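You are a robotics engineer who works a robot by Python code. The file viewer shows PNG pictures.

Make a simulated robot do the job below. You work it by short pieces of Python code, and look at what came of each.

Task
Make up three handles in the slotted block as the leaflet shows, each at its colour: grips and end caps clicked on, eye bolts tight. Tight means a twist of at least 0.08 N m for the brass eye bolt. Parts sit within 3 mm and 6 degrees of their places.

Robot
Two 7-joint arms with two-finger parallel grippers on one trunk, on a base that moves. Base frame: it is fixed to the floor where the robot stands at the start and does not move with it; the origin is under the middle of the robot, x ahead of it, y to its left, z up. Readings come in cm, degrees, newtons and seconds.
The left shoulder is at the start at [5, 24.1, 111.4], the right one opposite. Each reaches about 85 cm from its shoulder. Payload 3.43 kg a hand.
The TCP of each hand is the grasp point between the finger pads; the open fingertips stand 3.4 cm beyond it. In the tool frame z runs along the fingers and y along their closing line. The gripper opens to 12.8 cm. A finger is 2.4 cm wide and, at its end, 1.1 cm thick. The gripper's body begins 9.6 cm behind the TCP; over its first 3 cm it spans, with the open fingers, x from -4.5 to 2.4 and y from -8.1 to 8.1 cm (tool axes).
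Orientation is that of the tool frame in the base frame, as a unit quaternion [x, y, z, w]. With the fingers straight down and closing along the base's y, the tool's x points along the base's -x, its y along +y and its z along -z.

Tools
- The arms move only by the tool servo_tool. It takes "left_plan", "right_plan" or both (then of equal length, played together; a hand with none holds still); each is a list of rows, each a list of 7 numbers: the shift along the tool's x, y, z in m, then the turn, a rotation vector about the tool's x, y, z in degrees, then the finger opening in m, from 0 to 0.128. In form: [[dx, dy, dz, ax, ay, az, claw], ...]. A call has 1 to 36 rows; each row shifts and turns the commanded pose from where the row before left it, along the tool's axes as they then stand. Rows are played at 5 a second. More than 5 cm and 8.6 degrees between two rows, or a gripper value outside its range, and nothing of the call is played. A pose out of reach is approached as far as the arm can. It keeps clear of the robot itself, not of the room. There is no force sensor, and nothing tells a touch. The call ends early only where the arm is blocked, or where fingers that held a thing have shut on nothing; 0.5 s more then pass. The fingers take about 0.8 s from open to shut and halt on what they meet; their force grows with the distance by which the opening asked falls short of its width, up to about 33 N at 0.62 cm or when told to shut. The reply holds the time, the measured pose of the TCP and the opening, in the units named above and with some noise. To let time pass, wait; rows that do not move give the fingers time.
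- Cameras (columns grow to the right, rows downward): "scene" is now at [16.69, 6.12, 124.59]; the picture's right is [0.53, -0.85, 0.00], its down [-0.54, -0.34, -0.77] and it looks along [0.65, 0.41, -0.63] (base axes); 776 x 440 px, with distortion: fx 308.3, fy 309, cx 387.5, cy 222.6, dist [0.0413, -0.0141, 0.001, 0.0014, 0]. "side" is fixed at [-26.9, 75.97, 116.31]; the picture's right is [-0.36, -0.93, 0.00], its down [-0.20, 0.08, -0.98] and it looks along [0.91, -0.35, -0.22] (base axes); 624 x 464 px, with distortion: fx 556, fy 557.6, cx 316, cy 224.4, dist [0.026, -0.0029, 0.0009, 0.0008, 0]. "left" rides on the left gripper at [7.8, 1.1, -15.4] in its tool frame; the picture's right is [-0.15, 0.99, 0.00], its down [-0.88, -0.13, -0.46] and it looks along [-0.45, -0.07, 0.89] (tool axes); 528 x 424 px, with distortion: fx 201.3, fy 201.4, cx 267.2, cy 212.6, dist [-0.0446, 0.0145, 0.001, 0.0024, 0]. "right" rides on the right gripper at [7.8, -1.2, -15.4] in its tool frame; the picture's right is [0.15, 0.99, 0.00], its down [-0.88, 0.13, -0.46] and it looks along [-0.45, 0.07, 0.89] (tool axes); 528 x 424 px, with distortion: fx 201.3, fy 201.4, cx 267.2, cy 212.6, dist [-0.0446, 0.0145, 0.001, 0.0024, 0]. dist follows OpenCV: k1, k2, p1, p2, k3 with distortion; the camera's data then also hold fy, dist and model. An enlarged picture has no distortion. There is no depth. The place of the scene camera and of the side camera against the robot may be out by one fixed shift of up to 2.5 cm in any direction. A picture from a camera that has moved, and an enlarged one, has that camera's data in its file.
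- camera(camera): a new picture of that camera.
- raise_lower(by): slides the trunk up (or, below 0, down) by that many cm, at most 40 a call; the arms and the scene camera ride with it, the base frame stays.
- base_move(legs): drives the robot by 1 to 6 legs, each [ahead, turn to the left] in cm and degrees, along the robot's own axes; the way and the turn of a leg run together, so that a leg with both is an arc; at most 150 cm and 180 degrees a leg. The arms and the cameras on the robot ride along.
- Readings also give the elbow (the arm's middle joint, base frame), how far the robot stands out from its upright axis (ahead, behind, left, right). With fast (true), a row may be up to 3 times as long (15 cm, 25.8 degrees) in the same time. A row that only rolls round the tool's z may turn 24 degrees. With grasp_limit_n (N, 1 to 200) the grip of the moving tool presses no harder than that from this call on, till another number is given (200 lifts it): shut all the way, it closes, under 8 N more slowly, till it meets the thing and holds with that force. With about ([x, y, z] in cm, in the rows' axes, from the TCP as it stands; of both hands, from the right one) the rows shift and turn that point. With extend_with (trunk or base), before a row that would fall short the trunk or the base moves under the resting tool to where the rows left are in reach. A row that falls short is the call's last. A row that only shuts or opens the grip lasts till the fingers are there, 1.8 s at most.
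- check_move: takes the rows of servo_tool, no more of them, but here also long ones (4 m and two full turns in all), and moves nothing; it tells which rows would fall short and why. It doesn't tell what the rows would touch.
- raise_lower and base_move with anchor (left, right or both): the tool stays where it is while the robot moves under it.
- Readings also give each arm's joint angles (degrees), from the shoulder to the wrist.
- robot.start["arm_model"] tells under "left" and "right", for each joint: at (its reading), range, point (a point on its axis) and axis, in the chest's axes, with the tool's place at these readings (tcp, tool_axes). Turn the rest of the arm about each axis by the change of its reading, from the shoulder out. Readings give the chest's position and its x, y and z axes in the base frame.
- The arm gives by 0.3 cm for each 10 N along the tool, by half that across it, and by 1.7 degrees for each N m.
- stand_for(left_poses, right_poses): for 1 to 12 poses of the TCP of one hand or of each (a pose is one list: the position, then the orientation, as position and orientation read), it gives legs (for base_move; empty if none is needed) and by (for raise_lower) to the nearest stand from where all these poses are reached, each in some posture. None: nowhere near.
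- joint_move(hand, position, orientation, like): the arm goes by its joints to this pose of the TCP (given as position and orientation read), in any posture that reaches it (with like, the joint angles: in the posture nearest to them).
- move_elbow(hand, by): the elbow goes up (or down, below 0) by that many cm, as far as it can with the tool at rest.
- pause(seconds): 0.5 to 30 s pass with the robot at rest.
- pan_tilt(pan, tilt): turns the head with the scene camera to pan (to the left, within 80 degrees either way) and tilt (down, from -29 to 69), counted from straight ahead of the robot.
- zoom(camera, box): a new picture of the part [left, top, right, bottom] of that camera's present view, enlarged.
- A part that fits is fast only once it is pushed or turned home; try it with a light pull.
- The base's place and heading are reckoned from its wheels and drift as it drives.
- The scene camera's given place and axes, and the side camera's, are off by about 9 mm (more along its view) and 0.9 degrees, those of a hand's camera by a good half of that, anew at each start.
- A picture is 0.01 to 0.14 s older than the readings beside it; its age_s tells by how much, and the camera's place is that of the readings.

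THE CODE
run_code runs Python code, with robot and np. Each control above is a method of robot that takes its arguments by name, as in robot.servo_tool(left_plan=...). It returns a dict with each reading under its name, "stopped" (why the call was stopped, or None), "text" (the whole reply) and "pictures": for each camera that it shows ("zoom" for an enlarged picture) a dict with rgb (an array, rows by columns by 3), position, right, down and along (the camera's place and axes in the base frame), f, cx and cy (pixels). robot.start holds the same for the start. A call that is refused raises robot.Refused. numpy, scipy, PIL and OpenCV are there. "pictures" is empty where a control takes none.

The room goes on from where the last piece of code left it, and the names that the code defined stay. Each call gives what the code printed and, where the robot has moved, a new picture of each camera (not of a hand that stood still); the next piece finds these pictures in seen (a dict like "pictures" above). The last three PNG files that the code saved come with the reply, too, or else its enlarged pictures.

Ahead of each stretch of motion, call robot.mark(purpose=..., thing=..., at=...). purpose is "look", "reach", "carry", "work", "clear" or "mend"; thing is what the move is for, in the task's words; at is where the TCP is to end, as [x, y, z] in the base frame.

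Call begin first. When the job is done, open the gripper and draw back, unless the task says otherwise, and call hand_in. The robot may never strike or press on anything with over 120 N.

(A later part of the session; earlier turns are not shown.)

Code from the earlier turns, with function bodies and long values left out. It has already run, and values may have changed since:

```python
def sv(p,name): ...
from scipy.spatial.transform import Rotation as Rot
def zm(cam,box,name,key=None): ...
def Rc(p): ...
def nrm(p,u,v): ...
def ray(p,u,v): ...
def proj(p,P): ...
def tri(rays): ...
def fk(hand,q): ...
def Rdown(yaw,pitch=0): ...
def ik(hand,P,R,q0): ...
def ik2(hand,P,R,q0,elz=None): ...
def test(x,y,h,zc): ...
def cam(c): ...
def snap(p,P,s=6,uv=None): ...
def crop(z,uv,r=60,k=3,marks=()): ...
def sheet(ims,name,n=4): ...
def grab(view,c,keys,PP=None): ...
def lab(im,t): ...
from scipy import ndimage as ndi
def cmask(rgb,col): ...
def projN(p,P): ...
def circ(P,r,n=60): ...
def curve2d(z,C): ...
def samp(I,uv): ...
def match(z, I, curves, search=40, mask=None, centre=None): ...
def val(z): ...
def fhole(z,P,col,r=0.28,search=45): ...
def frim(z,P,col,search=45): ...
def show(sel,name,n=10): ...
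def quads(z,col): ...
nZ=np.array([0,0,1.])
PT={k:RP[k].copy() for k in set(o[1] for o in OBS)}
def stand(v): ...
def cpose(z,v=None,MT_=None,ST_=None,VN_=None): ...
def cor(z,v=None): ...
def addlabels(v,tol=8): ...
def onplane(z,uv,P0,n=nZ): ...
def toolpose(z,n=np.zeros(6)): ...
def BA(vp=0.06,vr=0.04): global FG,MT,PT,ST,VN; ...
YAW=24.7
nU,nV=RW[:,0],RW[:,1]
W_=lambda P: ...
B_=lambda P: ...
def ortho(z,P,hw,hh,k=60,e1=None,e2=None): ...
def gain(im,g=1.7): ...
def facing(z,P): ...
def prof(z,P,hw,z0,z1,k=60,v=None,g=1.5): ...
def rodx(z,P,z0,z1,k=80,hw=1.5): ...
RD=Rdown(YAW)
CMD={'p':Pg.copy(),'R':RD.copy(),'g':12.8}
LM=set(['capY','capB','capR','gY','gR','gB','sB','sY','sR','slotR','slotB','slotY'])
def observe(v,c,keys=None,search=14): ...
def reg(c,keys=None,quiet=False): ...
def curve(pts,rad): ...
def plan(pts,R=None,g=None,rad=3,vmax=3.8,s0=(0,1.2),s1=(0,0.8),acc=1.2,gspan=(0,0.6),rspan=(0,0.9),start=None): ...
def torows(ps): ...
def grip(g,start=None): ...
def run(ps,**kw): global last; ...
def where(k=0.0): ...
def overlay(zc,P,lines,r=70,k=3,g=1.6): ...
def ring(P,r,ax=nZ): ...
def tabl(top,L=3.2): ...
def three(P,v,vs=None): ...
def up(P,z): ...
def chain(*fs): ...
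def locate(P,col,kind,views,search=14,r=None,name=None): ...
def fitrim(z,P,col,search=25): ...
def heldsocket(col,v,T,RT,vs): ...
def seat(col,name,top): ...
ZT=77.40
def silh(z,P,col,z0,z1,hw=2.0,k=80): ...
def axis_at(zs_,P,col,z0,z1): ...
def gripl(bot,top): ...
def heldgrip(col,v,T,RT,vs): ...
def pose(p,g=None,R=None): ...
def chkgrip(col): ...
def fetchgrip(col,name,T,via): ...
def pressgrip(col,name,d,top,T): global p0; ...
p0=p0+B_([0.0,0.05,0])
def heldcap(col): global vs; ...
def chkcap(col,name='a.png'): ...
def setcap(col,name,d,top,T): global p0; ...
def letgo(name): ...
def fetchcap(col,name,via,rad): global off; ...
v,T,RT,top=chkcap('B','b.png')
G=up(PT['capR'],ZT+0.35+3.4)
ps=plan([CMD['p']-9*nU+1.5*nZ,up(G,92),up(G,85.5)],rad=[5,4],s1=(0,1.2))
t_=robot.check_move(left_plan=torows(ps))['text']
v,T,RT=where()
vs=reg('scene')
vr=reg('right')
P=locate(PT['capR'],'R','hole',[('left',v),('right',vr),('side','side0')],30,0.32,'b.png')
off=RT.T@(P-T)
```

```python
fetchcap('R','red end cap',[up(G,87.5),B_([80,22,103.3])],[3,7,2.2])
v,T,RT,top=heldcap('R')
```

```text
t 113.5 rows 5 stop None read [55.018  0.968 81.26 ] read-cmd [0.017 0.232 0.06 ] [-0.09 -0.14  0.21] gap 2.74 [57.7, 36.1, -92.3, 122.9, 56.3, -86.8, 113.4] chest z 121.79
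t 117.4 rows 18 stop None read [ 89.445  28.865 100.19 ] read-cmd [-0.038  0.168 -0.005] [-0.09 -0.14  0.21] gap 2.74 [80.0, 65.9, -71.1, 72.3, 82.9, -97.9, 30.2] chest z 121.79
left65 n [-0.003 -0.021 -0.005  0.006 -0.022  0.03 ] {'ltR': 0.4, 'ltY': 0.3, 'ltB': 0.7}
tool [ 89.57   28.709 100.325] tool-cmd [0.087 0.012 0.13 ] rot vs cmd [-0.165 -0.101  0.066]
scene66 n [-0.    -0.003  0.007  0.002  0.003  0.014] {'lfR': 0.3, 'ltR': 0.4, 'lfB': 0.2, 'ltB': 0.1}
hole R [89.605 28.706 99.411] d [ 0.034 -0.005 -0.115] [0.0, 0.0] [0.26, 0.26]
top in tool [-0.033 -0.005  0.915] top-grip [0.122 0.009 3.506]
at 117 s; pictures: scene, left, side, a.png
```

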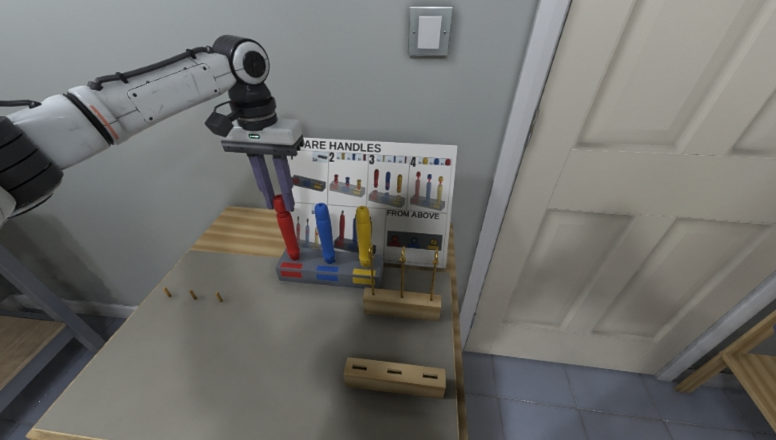

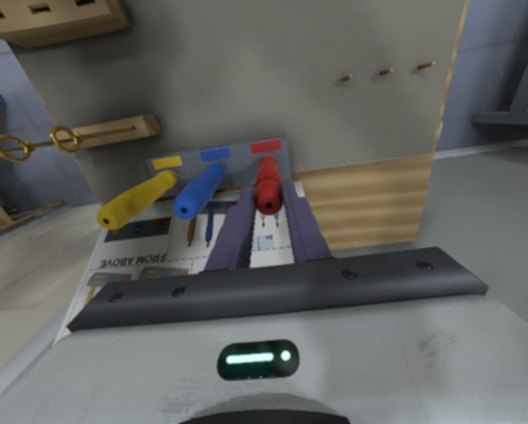

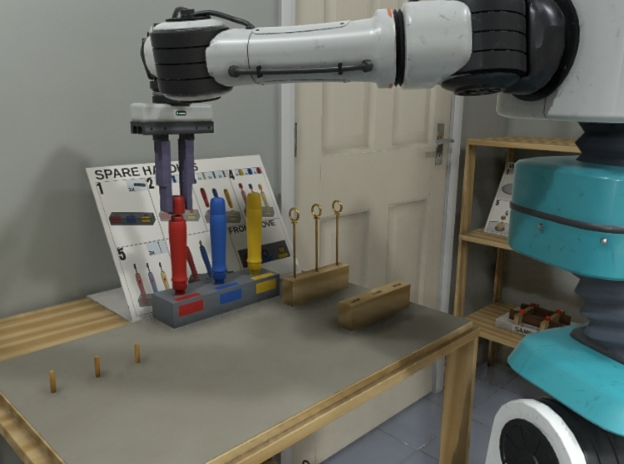

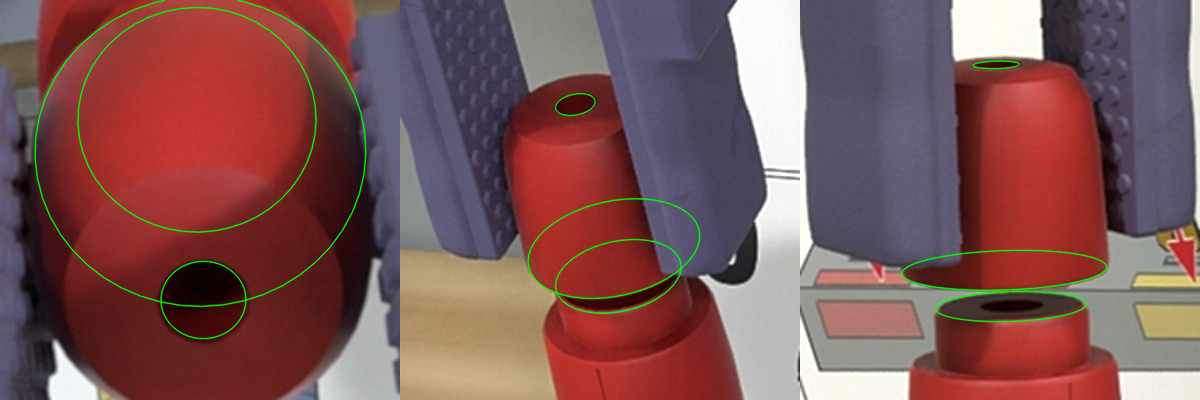

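```python
off=RT.T@(top-T)
setcap('R','red end cap',B_([-0.08,0,0]),top,T)
run([pose(p0+a*nZ) for a in(-0.35,-0.65,-0.9,-0.9,-0.3,0.15,0.45)])
v,T,RT,top=chkcap('R','b.png')
for c in 'BY': PT['c'+c]=locate(PT['t'+c]+2.22*nZ,c,'hole',[('scene',vs),('left',v)],30,0.32)
```

```text
t 118.9 rows 5 stop None read [89.276 28.832 99.12 ] read-cmd [-0.127  0.136  0.15 ] [-0.09 -0.14  0.21] gap 2.74 [78.4, 66.3, -71.3, 73.0, 83.0, -96.3, 30.6] chest z 121.8
left67 n [ 0.008  0.051 -0.021 -0.014 -0.013  0.019] {'ltR': 0.2, 'ltY': 0.1, 'ltB': 0.2}
tool [89.436 28.698 99.115] tool-cmd [0.033 0.001 0.145] rot vs cmd [-0.097 -0.037  0.052]
hole R [89.457 28.698 98.214] d [-0.013  0.004  0.014] [0.01, 0.01] [0.24, 0.27]
top in tool [-0.02  -0.001  0.901] top-grip [-0.026  0.002  2.309]
t 120.5 rows 7 stop None read [89.387 28.715 99.6  ] read-cmd [-0.015  0.018  0.13 ] [-0.09 -0.14  0.21] gap 2.73 [78.7, 66.2, -70.7, 72.9, 82.8, -97.0, 30.6] chest z 121.78
left68 n [ 0.002  0.007 -0.023 -0.    -0.01   0.02 ] {'ltR': 0.1, 'ltY': 0.1}
tool [89.458 28.645 99.531] tool-cmd [ 0.055 -0.052  0.061] rot vs cmd [-0.218 -0.09   0.034]
hole R [89.461 28.657 98.669] d [-0.032  0.014  0.052] [0.02, 0.02] [0.25, 0.27]
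top in tool [-0.002  0.009  0.863] top-grip [-0.022 -0.039  2.764]
hole B [89.462 20.262 98.16 ] d [0.003 0.095 0.033] [0.02, 0.02] [0.44, 0.39]
hole Y [89.467 11.763 98.147] d [-0.012  0.001  0.046] [0.02, 0.02] [0.4, 0.37]
at 121 s; pictures: scene, left, side, a.png, b.png
```

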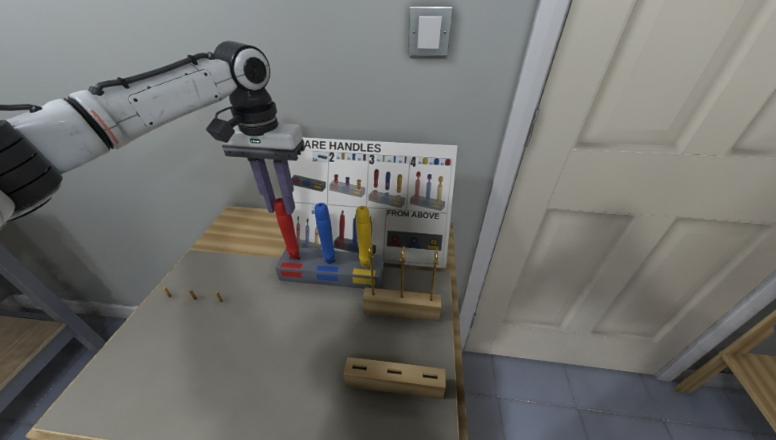

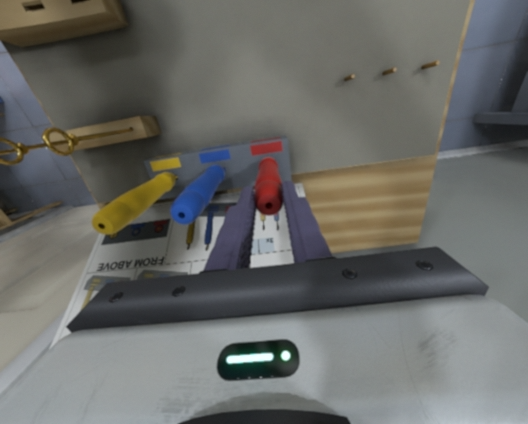

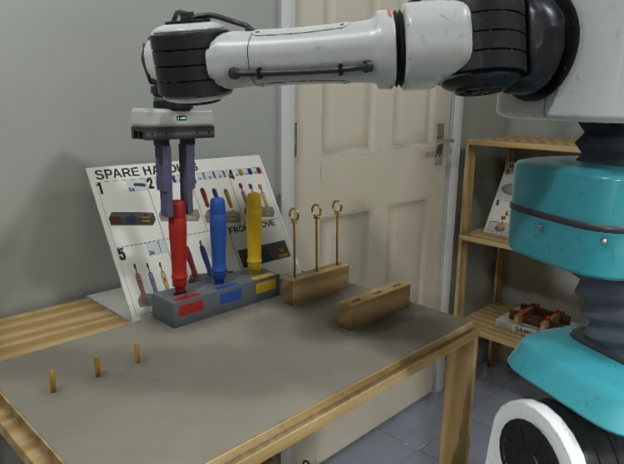

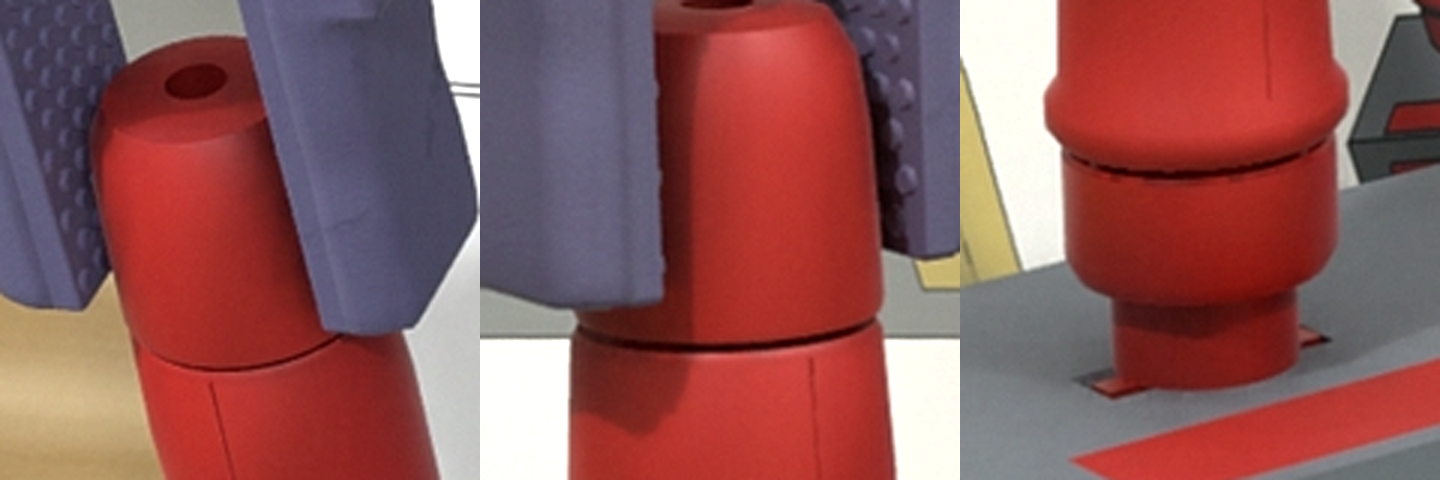

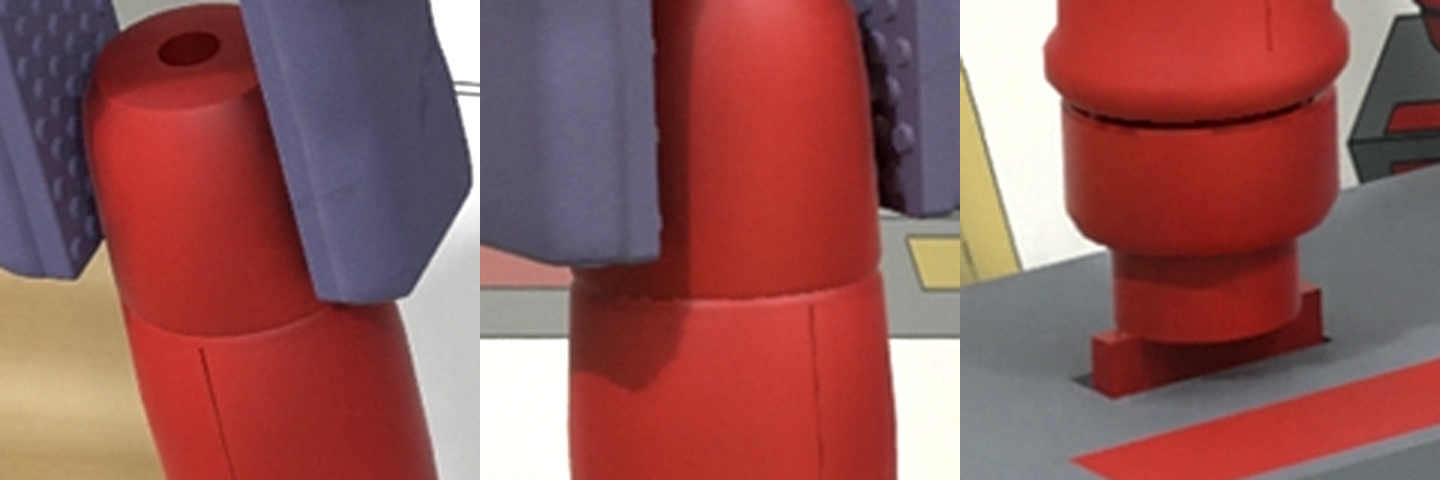

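```python
def rodedge(z,P,ax,hz=0.5,w=0.44,k=100,hw=1.0,srch=0.5):
    e=np.cross(P-z['position'],ax);e/=np.linalg.norm(e);im=ortho(z,P,hw,hz,k,e,-ax).astype(float).mean(0)
    gr=np.sqrt(np.linalg.norm(np.gradient(ndi.gaussian_filter1d(np.log(im+8),1.5,axis=0),axis=0),axis=1));sat=(im[:,0]-im[:,2])/(im[:,0]+8);xs=np.arange(len(gr))/k-hw
    c=np.arange(-srch,srch,0.002);cs=ndi.uniform_filter1d(sat,int(w*k*.8))
    sc=np.interp(c-w/2,xs,gr)*np.interp(c+w/2,xs,gr)*np.clip(np.interp(c,xs,cs),0,.6);i=sc.argmax();return e,e@P+c[i],sc[i]
def rodat(views,P,ax=nZ,hz=0.5,srch=0.5):
    zs_=[cor(snap(cor(cam(c),vv),P),vv) for c,vv in views];a=[rodedge(z,P,ax,hz,srch=srch) for z in zs_]
    A=np.array([b[0] for b in a]+[nZ]);b_=np.array([b[1] for b in a]+[P[2]]);Q=np.linalg.lstsq(A,b_,rcond=None)[0]
    return Q,(A@Q-b_)[:-1].round(3),[round(float(b[2]),3) for b in a],zs_
vs=reg('scene');vr=reg('right');BO={};ims=[]
for k,v0 in [('e1',8.8),('e2',2.8),('e3',-3.2)]:
    Qs=[]
    for zz_ in [84,86.5,89,91.5]:
        Q,e,s,_=rodat([('side','side0'),('scene',vs),('left',v),('right',vr)],B_([81.22,v0,zz_]),srch=0.3);print(k,W_(Q),e,s)
        if np.abs(e).max()<0.04: Qs.append(Q)
    Qs=np.array(Qs);cf=np.polyfit(Qs[:,2],Qs,1);ax=cf[0]/np.linalg.norm(cf[0]);C=cf[0]*94.62+cf[1];BO[k]=(C,ax);print('ring',W_(C),'lean deg',np.degrees(W_(ax))[:2])
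def boltl(C,ax,e,L=17.2):
    e=e-ax*(e@ax);e/=np.linalg.norm(e);a=np.linspace(0,2*np.pi,49);return [C+1.13*(np.outer(np.cos(a),e)+np.outer(np.sin(a),ax)),ring(C-1.38*ax,0.6,ax),ring(C-1.58*ax,0.6,ax),np.array([C,C-L*ax])]
for k in BO:
    for z in three(BO[k][0],v,vs): ims.append(overlay(z,BO[k][0]-nZ,boltl(*BO[k],nU),r=90,k=2))
sheet(ims,'a.png',3)
```

```text
scene69 n [ 0.003 -0.001  0.011  0.001  0.006  0.011] {'lfR': 0.1, 'ltR': 0.2, 'lfB': 0.4, 'ltB': 0.3}
right70 n [ 0.034 -0.019 -0.03   0.016  0.037 -0.013] {'ltR': 0.4, 'lfR': 0.3, 'ltB': 0.2, 'lfB': 0.3}
e1 [81.121  8.725 84.   ] [-0.018  0.024  0.006 -0.015] [0.126, 0.043, 0.063, 0.053]
e1 [81.174  8.762 86.5  ] [-0.02   0.028  0.005 -0.02 ] [0.155, 0.035, 0.081, 0.066]
e1 [81.215  8.773 89.   ] [-0.006 -0.004  0.014  0.014] [0.119, 0.124, 0.068, 0.055]
e1 [81.283  8.784 91.5  ] [-0.021  0.028  0.007 -0.018] [0.109, 0.045, 0.078, 0.041]
ring [81.343  8.812 94.62 ] lean deg [1.204 0.426]
e2 [81.067  2.691 84.   ] [ 0.046  0.001 -0.066 -0.048] [0.124, 0.039, 0.035, 0.031]
e2 [81.106  2.727 86.5  ] [ 0.063 -0.013 -0.078 -0.047] [0.142, 0.04, 0.008, 0.051]
e2 [81.235  2.743 89.   ] [-0.001  0.007 -0.005 -0.009] [0.122, 0.04, 0.065, 0.041]
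e2 [81.302  2.767 91.5  ] [-0.015  0.018  0.005 -0.009] [0.103, 0.077, 0.097, 0.058]
ring [81.385  2.796 94.62 ] lean deg [1.525 0.53 ]
e3 [81.102 -3.307 84.   ] [ 0.029  0.018 -0.054 -0.05 ] [0.119, 0.056, 0.046, 0.031]
e3 [81.146 -3.254 86.5  ] [ 0.021  0.011 -0.037 -0.033] [0.126, 0.049, 0.066, 0.039]
e3 [81.265 -3.249 89.   ] [-0.02   0.025  0.004 -0.014] [0.108, 0.053, 0.025, 0.037]
e3 [81.418 -3.259 91.5  ] [-0.077 -0.     0.101  0.07 ] [0.096, 0.058, 0.0, 0.062]
ring [81.531 -3.238 94.62 ] lean deg [2.714 0.114]
at 121 s; pictures: a.png
```

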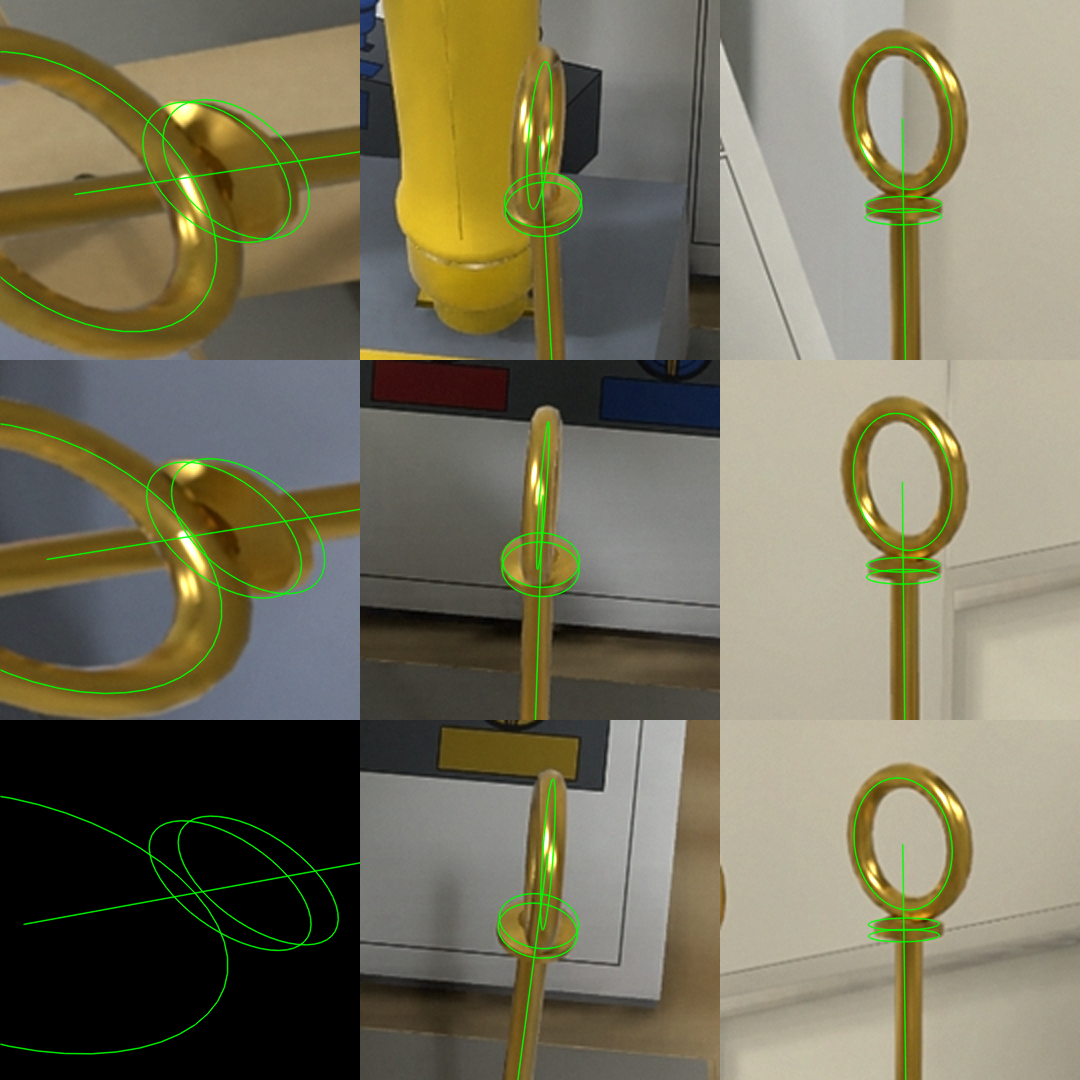

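```python
ax=B_([np.radians(1.2),np.radians(0.43),1]);ax/=np.linalg.norm(ax)
for k,v0 in [('e1',8.8),('e2',2.8),('e3',-3.2)]: BO[k]=(B_([81.33,v0,94.64]),ax.copy())
def Rax(ax,yaw=YAW): return Rot.from_rotvec(np.cross(nZ,ax)).as_matrix()@Rdown(yaw)
letgo('red end cap')
RO=2.4;C,ax=BO['e1'];G=C+RO*ax
robot.mark(purpose='reach',thing='first eye bolt',at=G.tolist())
run(plan([up(CMD['p']-nU,104),G+6.5*ax,G+3.3*ax],R=Rax(ax),g=2.2,gspan=(0.3,0.5),rad=[2.5,2.5],s1=(0,1.0)))
v,T,RT=where();vs=reg('scene');print('ring in tool',RT.T@(C-T))
sheet([overlay(z,C-nZ,boltl(C,ax,nU),r=100,k=2) for z in three(C,v,vs)],'a.png',3)
PT['cR']=locate(PT['tR']+2.22*nZ,'R','hole',[('scene',vs),('side','side0')],30,0.32)
```

```text
t 121.6 rows 3 stop None read [89.497 28.907 99.06 ] read-cmd [0.095 0.21  0.09 ] [-0.09 -0.14  0.21] gap 4.81 [78.1, 66.1, -70.8, 72.8, 82.8, -96.3, 30.5] chest z 121.79
t 124.1 rows 9 stop None read [ 81.381   8.986 100.27 ] read-cmd [-0.069  0.143 -0.069] [-0.03  0.18 -0.01] gap 2.24 [80.2, 50.1, -72.3, 89.7, 84.9, -100.3, 63.5] chest z 121.85
left71 n [-0.028 -0.018 -0.046  0.009  0.006 -0.015] {'ltR': 0.3, 'ltB': 0.3}
tool [ 81.532   8.843 100.212] tool-cmd [ 0.082  0.001 -0.126] rot vs cmd [-0.108  0.143 -0.037]
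scene72 n [ 0.003 -0.004  0.009  0.003  0.005  0.011] {'lfR': 0.2, 'ltR': 0.3, 'lfB': 0.2, 'ltB': 0.2}
ring in tool [ 0.071 -0.012  5.575]
hole R [89.406 28.624 98.156] d [-0.077 -0.073  0.031] [0.03, 0.03] [0.45, 0.31]
at 124 s; pictures: scene, left, side, a.png
```

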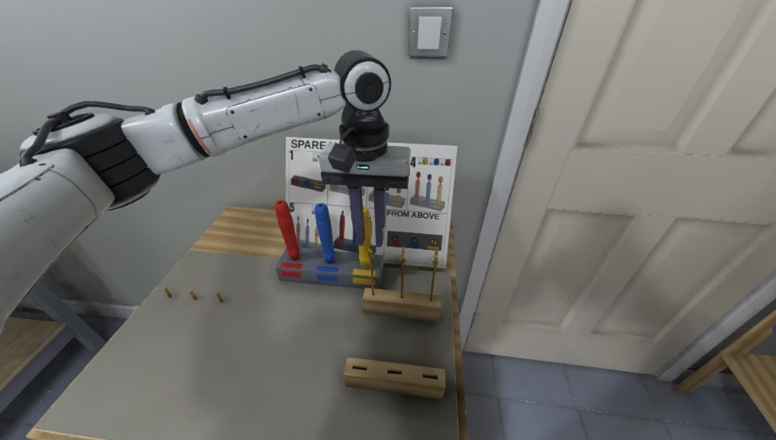

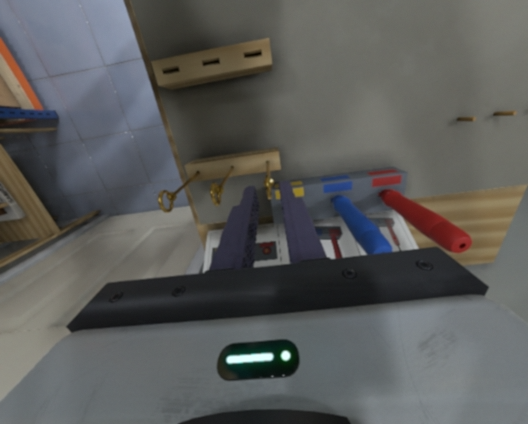

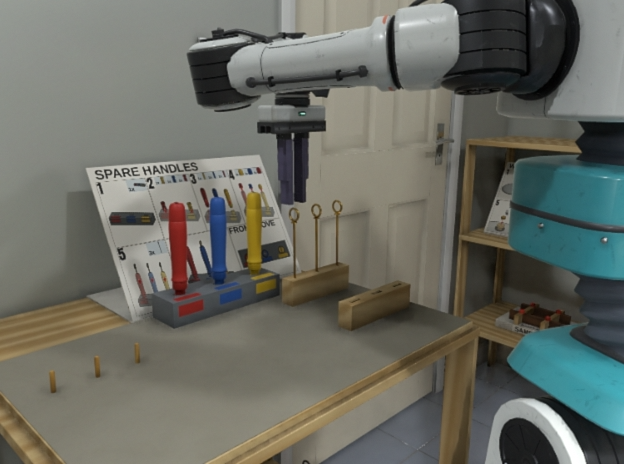

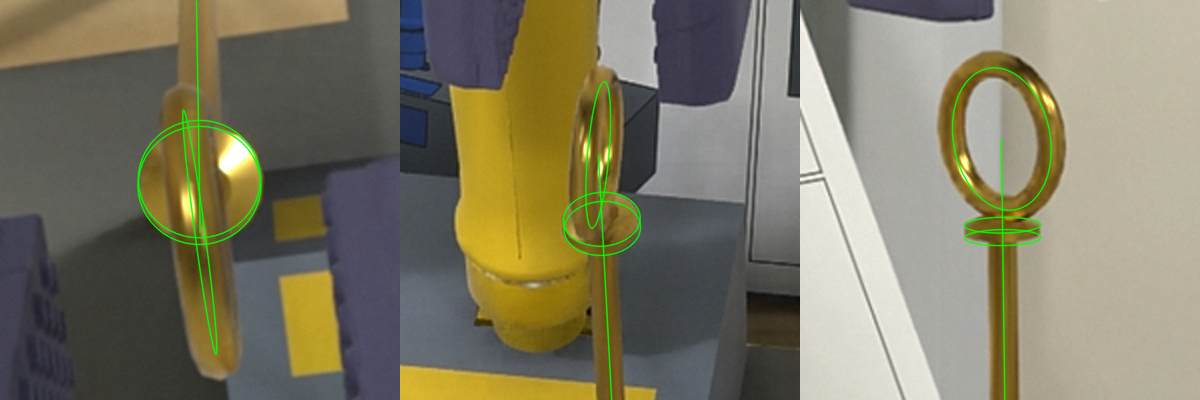

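```python
BL=17.22
def fetchbolt(k,col,name,T,gap=1.0):
    C,ax=BO[k];G=CMD['p']+(C+RO*ax-(0.6*T+0.4*CMD['p']))
    robot.mark(purpose='reach',thing=name,at=G.tolist())
    r=run(chain(lambda s:plan([G],vmax=1.5,s1=(1,0.8),start=s),lambda s:grip(0,s)),grasp_limit_n=10)
    H=PT['c'+col]+(gap+BL+RO)*nZ;zt=H[2]+2.0
    ps=plan([G+8*ax,up(G+0.25*(H-G)*[0,1,0] if False else G+0.3*((H-G)@nV)*nV,zt),up(H,zt),H],R=RD,rad=[2,5,1.6],s0=(3,1.3),s1=(0.5,0.6),rspan=(0.2,0.6))
    t_=robot.check_move(left_plan=torows(ps))['text'];print(t_);assert 'every row' in t_
    robot.mark(purpose='carry',thing=name,at=H.tolist());run(ps)
fetchbolt('e1','R','first eye bolt',T)
v,T,RT=where();vs=reg('scene')
C=T+RT@[0,0,RO];ax=-RT[:,2]
sheet([overlay(z,PT['cR']+nZ,boltl(C,ax,nU,BL)[3:]+[ring(PT['cR'],.32)],r=70,k=3) for z in three(PT['cR'],v,vs)],'a.png',3)
for L in [3,7,11,15.5]:
    Q,e,s,_=rodat([('side','side0'),('scene',vs),('left',v)],C-L*ax,srch=0.6);print(L,W_(Q-PT['cR']),RT.T@(Q-T),e,s)
```

```text
t 127.2 rows 4 stop None read [81.337  8.94  97.18 ] read-cmd [0.007 0.122 0.065] [-0.    0.07 -0.01] gap 0.4 [76.8, 50.1, -73.1, 89.9, 82.8, -96.9, 63.4] chest z 121.85
every row is in reach
t 130.6 rows 15 stop None read [ 89.421  28.645 118.69 ] read-cmd [ 0.015  0.021 -0.086] [-0.2  -0.16 -0.01] gap 0.41 [123.8, 56.4, -106.2, 57.7, 98.9, -110.0, 25.4] chest z 121.88
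left73 n [ 0.014  0.059  0.029 -0.033  0.008  0.001] {'ltR': 0.1, 'ltB': 0.1}
tool [ 89.363  28.523 118.779] tool-cmd [-0.042 -0.101  0.003] rot vs cmd [-0.137 -0.155 -0.048]
scene74 n [ 0.018 -0.015 -0.034  0.006  0.002 -0.002] {'lfR': 0.2, 'ltR': 0.3, 'lfY': 0.3, 'ltY': 0.4, 'lfB': 0.6, 'ltB': 0.3}
3 [-0.035 -0.15  15.223] [ 0.007 -0.062  5.4  ] [ 0.087  0.061 -0.127] [0.13, 0.143, 0.089]
7 [-0.    -0.065 11.223] [-0.017  0.013  9.4  ] [ 0.01   0.007 -0.015] [0.124, 0.123, 0.077]
11 [ 0.032 -0.049  7.223] [-0.039  0.02  13.4  ] [ 0.003  0.002 -0.004] [0.15, 0.117, 0.016]
15.5 [ 0.047 -0.03   2.723] [-0.041  0.028 17.9  ] [-0.005 -0.004  0.008] [0.172, 0.062, 0.028]
at 131 s; pictures: scene, left, side, a.png
```

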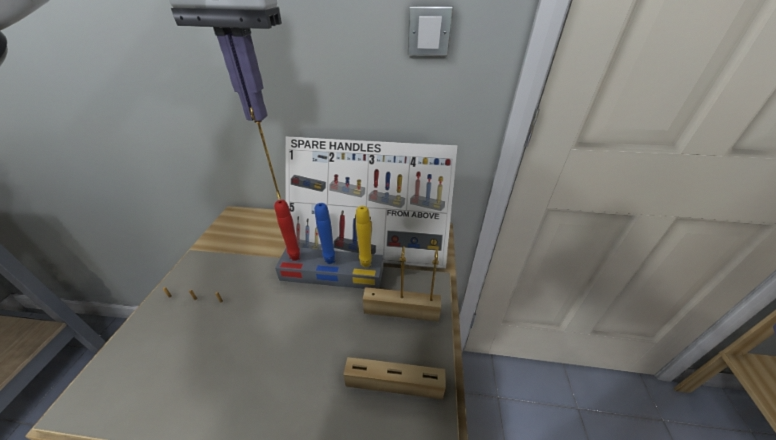

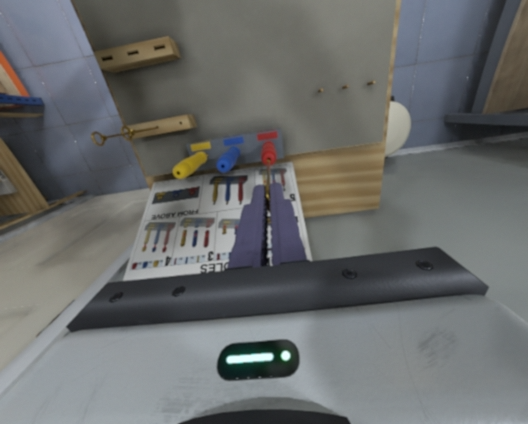

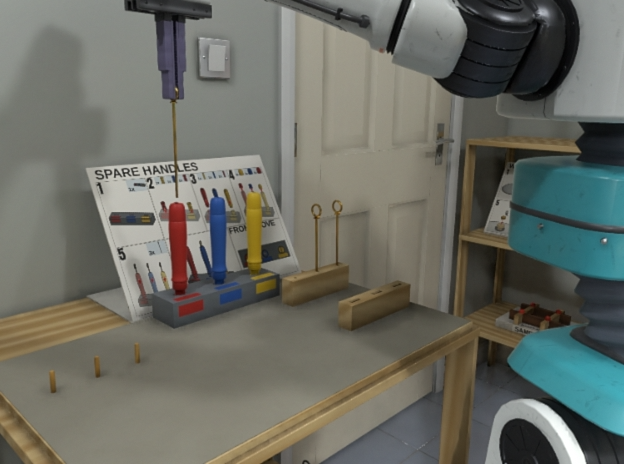

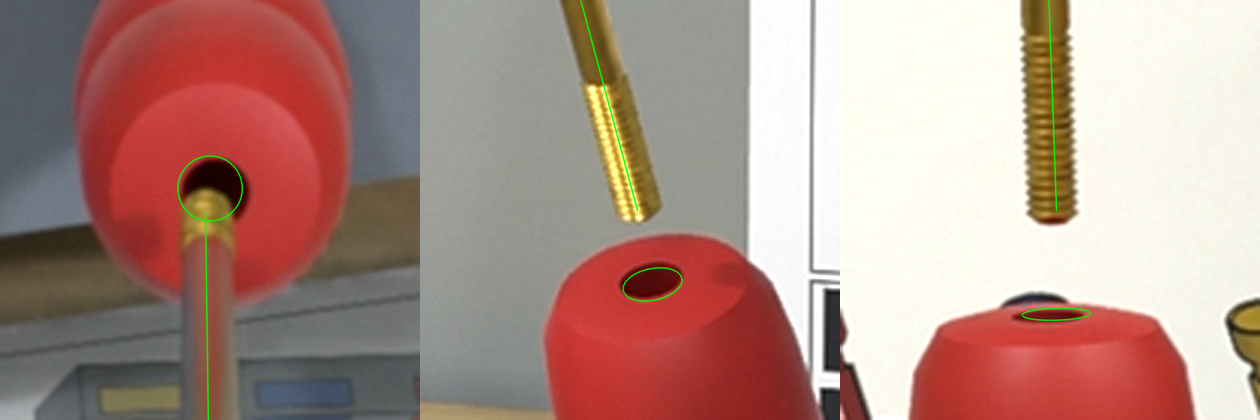

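```python
def aim(col):
    global v,T,RT,vs
    PT['c'+col]=locate(PT['c'+col],col,'hole',[('left',v),('scene',vs),('side','side0')],10,0.32)
    C=T+RT@[0,0,RO];ax=-RT[:,2];Qs=[]
    for L in [5,7,9,11,13,14.5]:
        Q,e,s,_=rodat([('side','side0'),('scene',vs),('left',v)],C-L*ax,srch=0.5)
        if np.abs(e).max()<0.03: Qs.append(Q)
    Qs=np.array(Qs);cf=np.polyfit(Qs[:,2],Qs,1);d=PT['c'+col]-(cf[0]*PT['c'+col][2]+cf[1]);print(len(Qs),'lean',np.degrees(W_(cf[0]))[:2],'hole-tip',W_(d));return d
d=aim('R')
d=d+0.3*(T-CMD['p'])*[1,1,0];print(W_(d))
p1=CMD['p']+d
robot.mark(purpose='carry',thing='first eye bolt',at=up(p1,103).tolist())
run([pose(p1-a*nZ) for a in(0.4,0.75,1.1,1.6,2.4,3.4)])
v,T,RT=where();vs=reg('scene');C=T+RT@[0,0,RO];ax=-RT[:,2]
sheet([overlay(z,PT['cR']+nZ,[ring(PT['cR'],.32)],r=70,k=3) for z in three(PT['cR'],v,vs)]+[overlay(z,C-nZ,boltl(C,ax,nU,BL),r=70,k=3) for z in three(C,v,vs)],'a.png',3)
```

```text
hole R [89.469 28.678 98.13 ] d [ 0.063  0.054 -0.026] [0.02, 0.02, 0.02] [0.38, 0.44, 0.37]
6 lean [-0.368 -0.193] hole-tip [-0.012  0.08   0.   ]
[-0.025  0.05   0.   ]
t 132.2 rows 6 stop None read [ 89.406  28.828 115.29 ] read-cmd [ 0.025  0.154 -0.086] [-0.11 -0.02 -0.01] gap 0.41 [120.6, 59.6, -105.9, 62.7, 98.5, -106.4, 27.3] chest z 121.88
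left75 n [-0.029 -0.019 -0.012  0.01  -0.012 -0.007] {'ltR': 0.1, 'ltB': 0.1}
tool [ 89.394  28.679 115.355] tool-cmd [ 0.013  0.006 -0.021] rot vs cmd [ 0.015 -0.097 -0.006]
scene76 n [ 0.018 -0.016 -0.038  0.007  0.    -0.002] {'lfR': 0.2, 'ltR': 0.2, 'lfY': 0.5, 'ltY': 0.2, 'lfB': 0.5, 'ltB': 0.2}
at 132 s; pictures: scene, left, side, a.png
```

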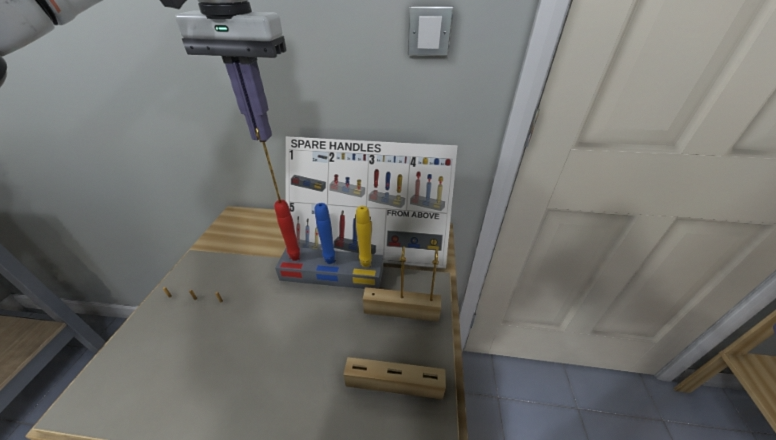

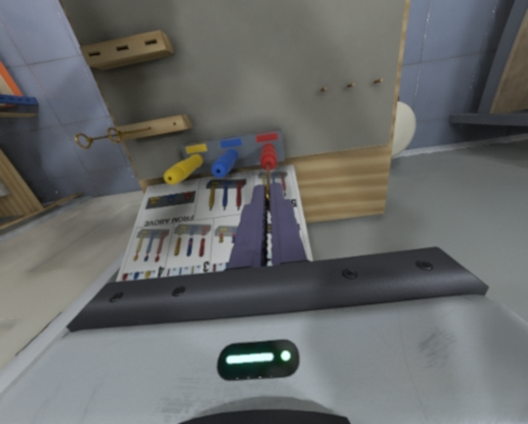

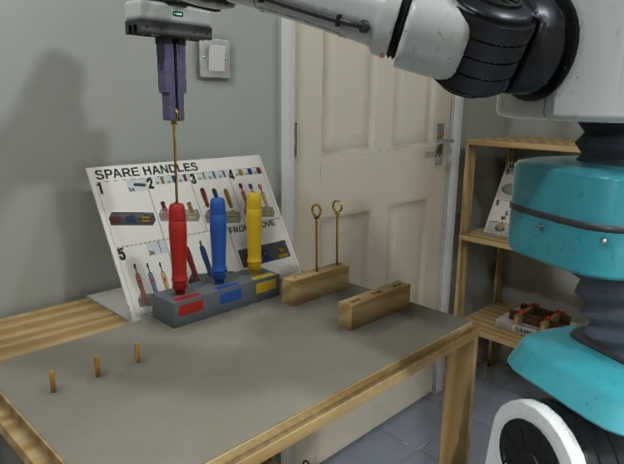

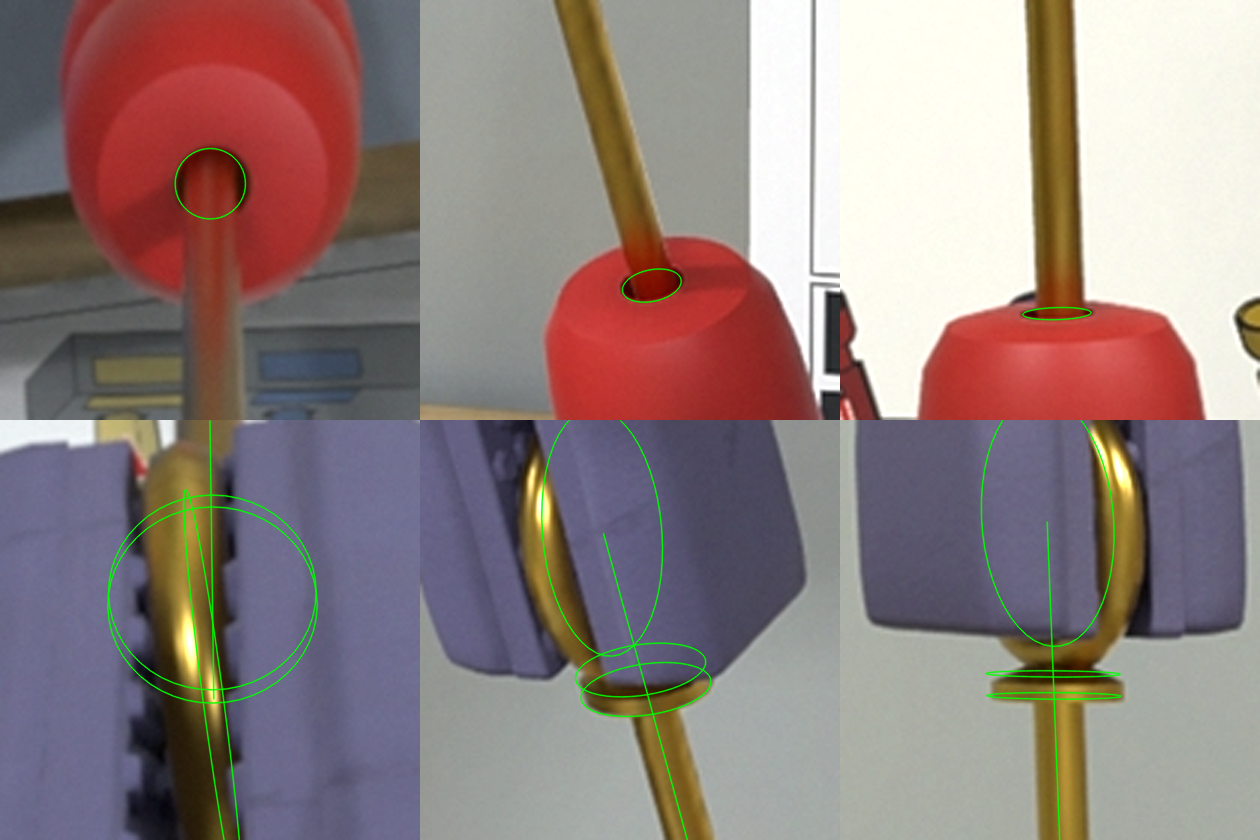

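```python
def collar(col,name='a.png',extra=True):
    P=PT['c'+col];z=cor(snap(cor(cam('side'),'side0'),P+nZ),'side0');im=prof(z,P,2,97,102.5,100,'raw')
    ims=[im]
    if extra:
        zc=cor(snap(cor(cam('scene'),vs),P+nZ),vs);ims.append(gain(crop(zc,proj(zc,P+nZ),70,4)))
        z2=cor(snap(cor(cam('side'),'side0'),PT['k'+col]),'side0');ims.append(overlay(z2,PT['k'+col]-nZ,[np.array([PT['lt'+col]+B_([a*.76,b*2.46,0]) for a,b in[(1,1),(1,-1),(-1,-1),(-1,1),(1,1)]])],r=90,k=3))
    sheet(ims,name,3)
E=up(PT['cR'],102.72)
robot.mark(purpose='carry',thing='first eye bolt',at=E.tolist())
run(plan([E],vmax=2.2,s1=(0.8,0.35),acc=0.6))
v,T,RT=where();vs=reg('scene');collar('R')
```

```text
t 134.7 rows 10 stop None read [ 89.447  28.798 102.67 ] read-cmd [-0.021  0.12  -0.05 ] [-0.09 -0.14 -0.01] gap 0.41 [108.5, 65.7, -108.8, 72.1, 97.6, -90.4, 30.3] chest z 121.92
left77 n [ 0.096 -0.062 -0.096  0.028  0.015 -0.001] {'ltR': 0.1, 'ltY': 0.4, 'ltB': 0.4}
tool [ 89.447  28.689 102.722] tool-cmd [-0.022  0.011  0.002] rot vs cmd [ 0.049 -0.181 -0.017]
scene78 n [ 0.029 -0.016 -0.065  0.005 -0.002 -0.003] {'lfR': 0.3, 'ltR': 0.1, 'lfY': 0.5, 'ltY': 0.2, 'lfB': 0.5, 'ltB': 0.2}
at 135 s; pictures: scene, left, side, a.png
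```

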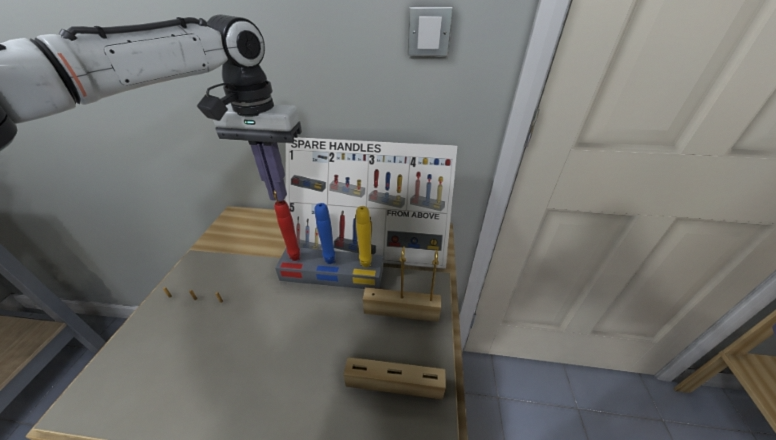

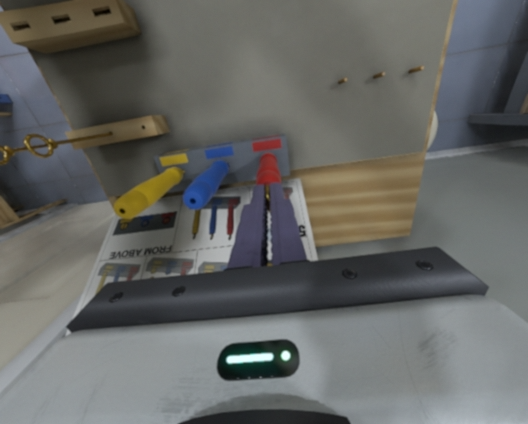

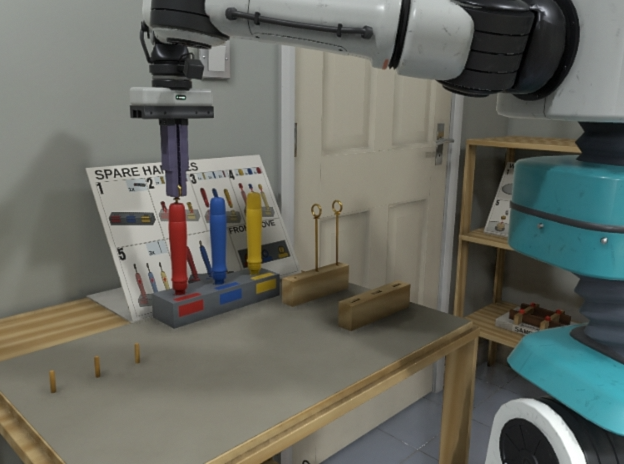

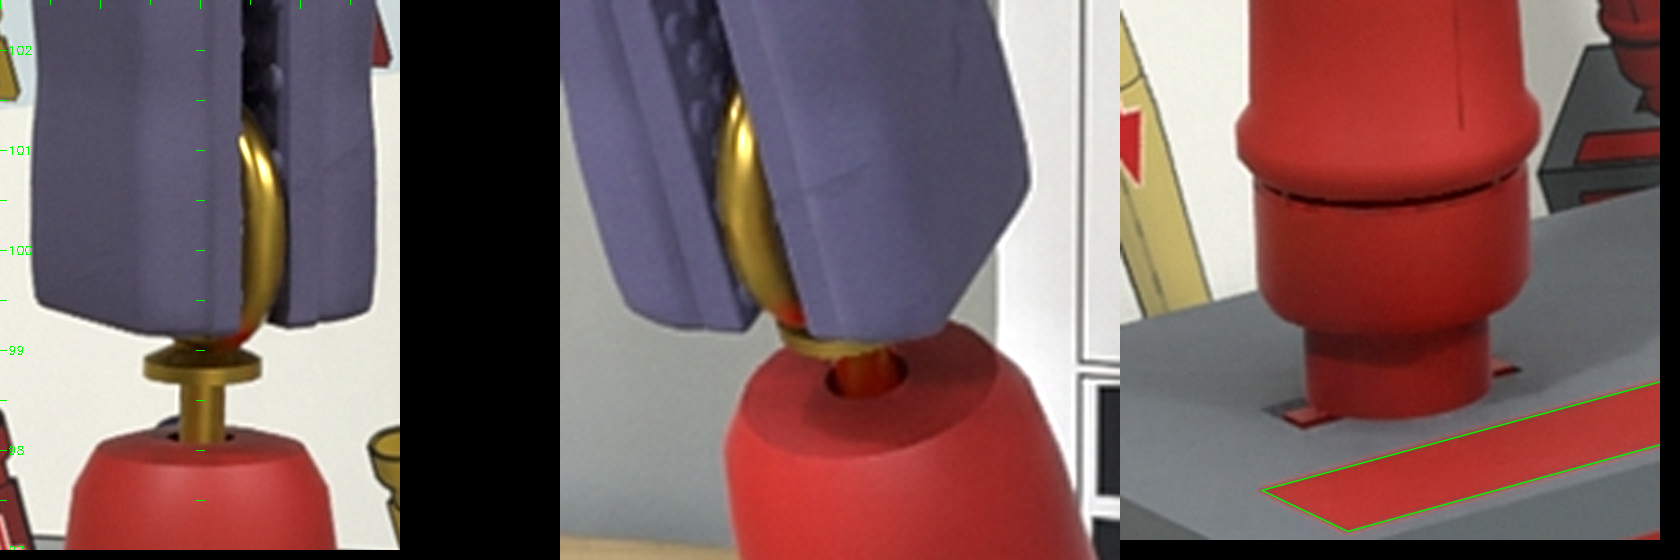

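```python
p1=CMD['p'].copy()
robot.mark(purpose='work',thing='first eye bolt',at=(p1-0.4*nZ).tolist())
run([pose(p1-a*nZ) for a in(0.2,0.4)])
v,T,RT=where();vs=reg('scene');collar('R')
```

```text
t 135.4 rows 2 stop None read [ 89.424  28.819 102.55 ] read-cmd [-0.044  0.141  0.23 ] [-0.09 -0.14 -0.01] gap 0.41 [110.8, 65.3, -112.7, 72.0, 99.2, -89.0, 30.1] chest z 121.7
left79 n [ 0.074  0.123  0.008 -0.037  0.028 -0.018] {'ltR': 0.1, 'ltY': 0.2}
tool [ 89.447  28.612 102.607] tool-cmd [-0.022 -0.066  0.287] rot vs cmd [-0.115 -0.144 -0.06 ]
scene80 n [ 0.02  -0.013 -0.044  0.005 -0.    -0.003] {'lfR': 0.2, 'ltR': 0.1, 'lfY': 0.3, 'ltY': 0.5, 'lfB': 0.5, 'ltB': 0.2}
at 135 s; pictures: scene, side, a.png
```

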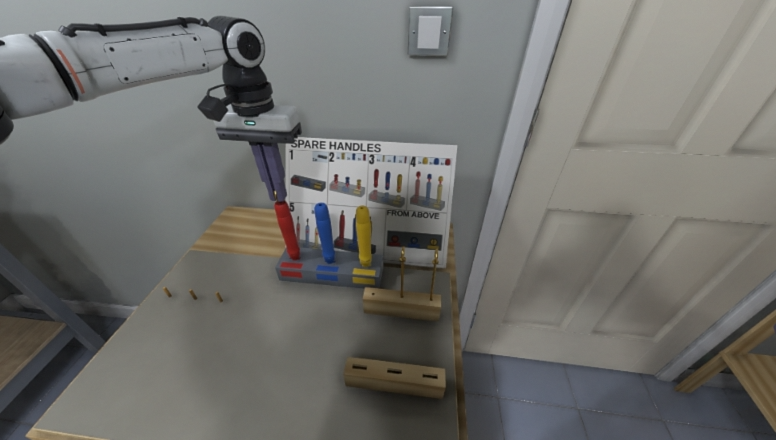

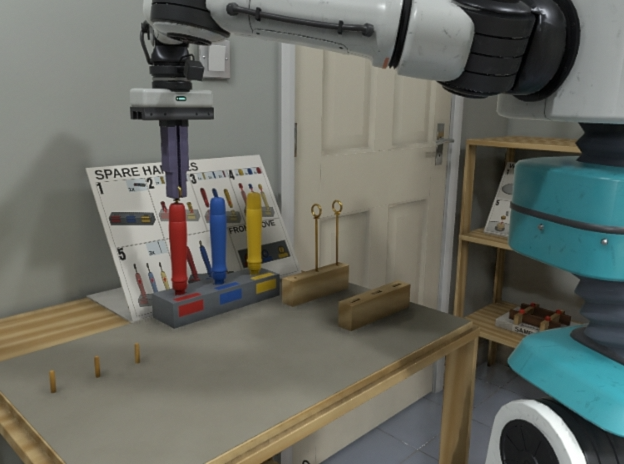

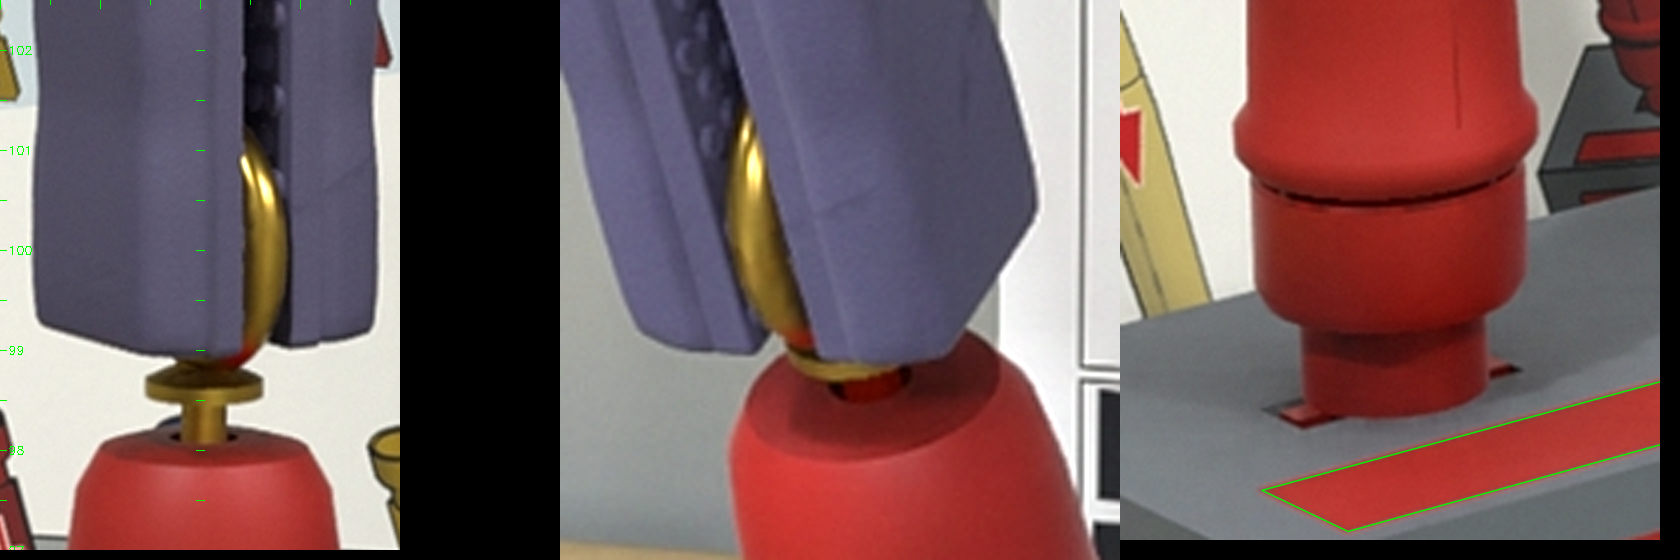

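```python
def roll(a,start=None,vmax=23.5,g=None,ease=True):
    st=start or CMD;n=1
    while True:
        w=np.ones(n)
        if ease and n>2: w[0]=w[-1]=0.55
        if abs(a)/w.sum()<=vmax: break
        n+=1
    return [{'p':st['p'].copy(),'R':st['R']@Rot.from_euler('z',x,degrees=True).as_matrix(),'g':st['g'] if g is None else g} for x in np.cumsum(w)/w.sum()*a]
def collarz(col):
    P=PT['c'+col];z=cor(snap(cor(cam('side'),'side0'),P+nZ),'side0');C=up(P,98.6);im=ortho(z,C,1,0.7,100,facing(z,C),-nZ).astype(float);return im
robot.mark(purpose='work',thing='first eye bolt',at=CMD['p'].tolist())
run(roll(180),grasp_limit_n=9)
v,T,RT=where();vs=reg('scene');collar('R')
```

```text
t 137.5 rows 9 stop None read [ 89.447  28.798 102.5  ] read-cmd [-0.021  0.12   0.18 ] [0.04 0.36 0.1 ] gap 0.41 [105.6, 66.1, -105.2, 72.2, 96.1, -90.8, -149.7] chest z 121.92
left81 n [0. 0. 0. 0. 0. 0.] {}
tool [ 89.504  28.64  102.475] tool-cmd [ 0.036 -0.038  0.155] rot vs cmd [-0.041  0.401  0.169]
scene82 n [ 0.025 -0.017 -0.059  0.005 -0.005 -0.004] {'lfR': 0.4, 'ltR': 0.1, 'lfY': 0.5, 'ltY': 0.2, 'lfB': 0.5, 'ltB': 0.2}
at 137 s; pictures: scene, left, side, a.png
```

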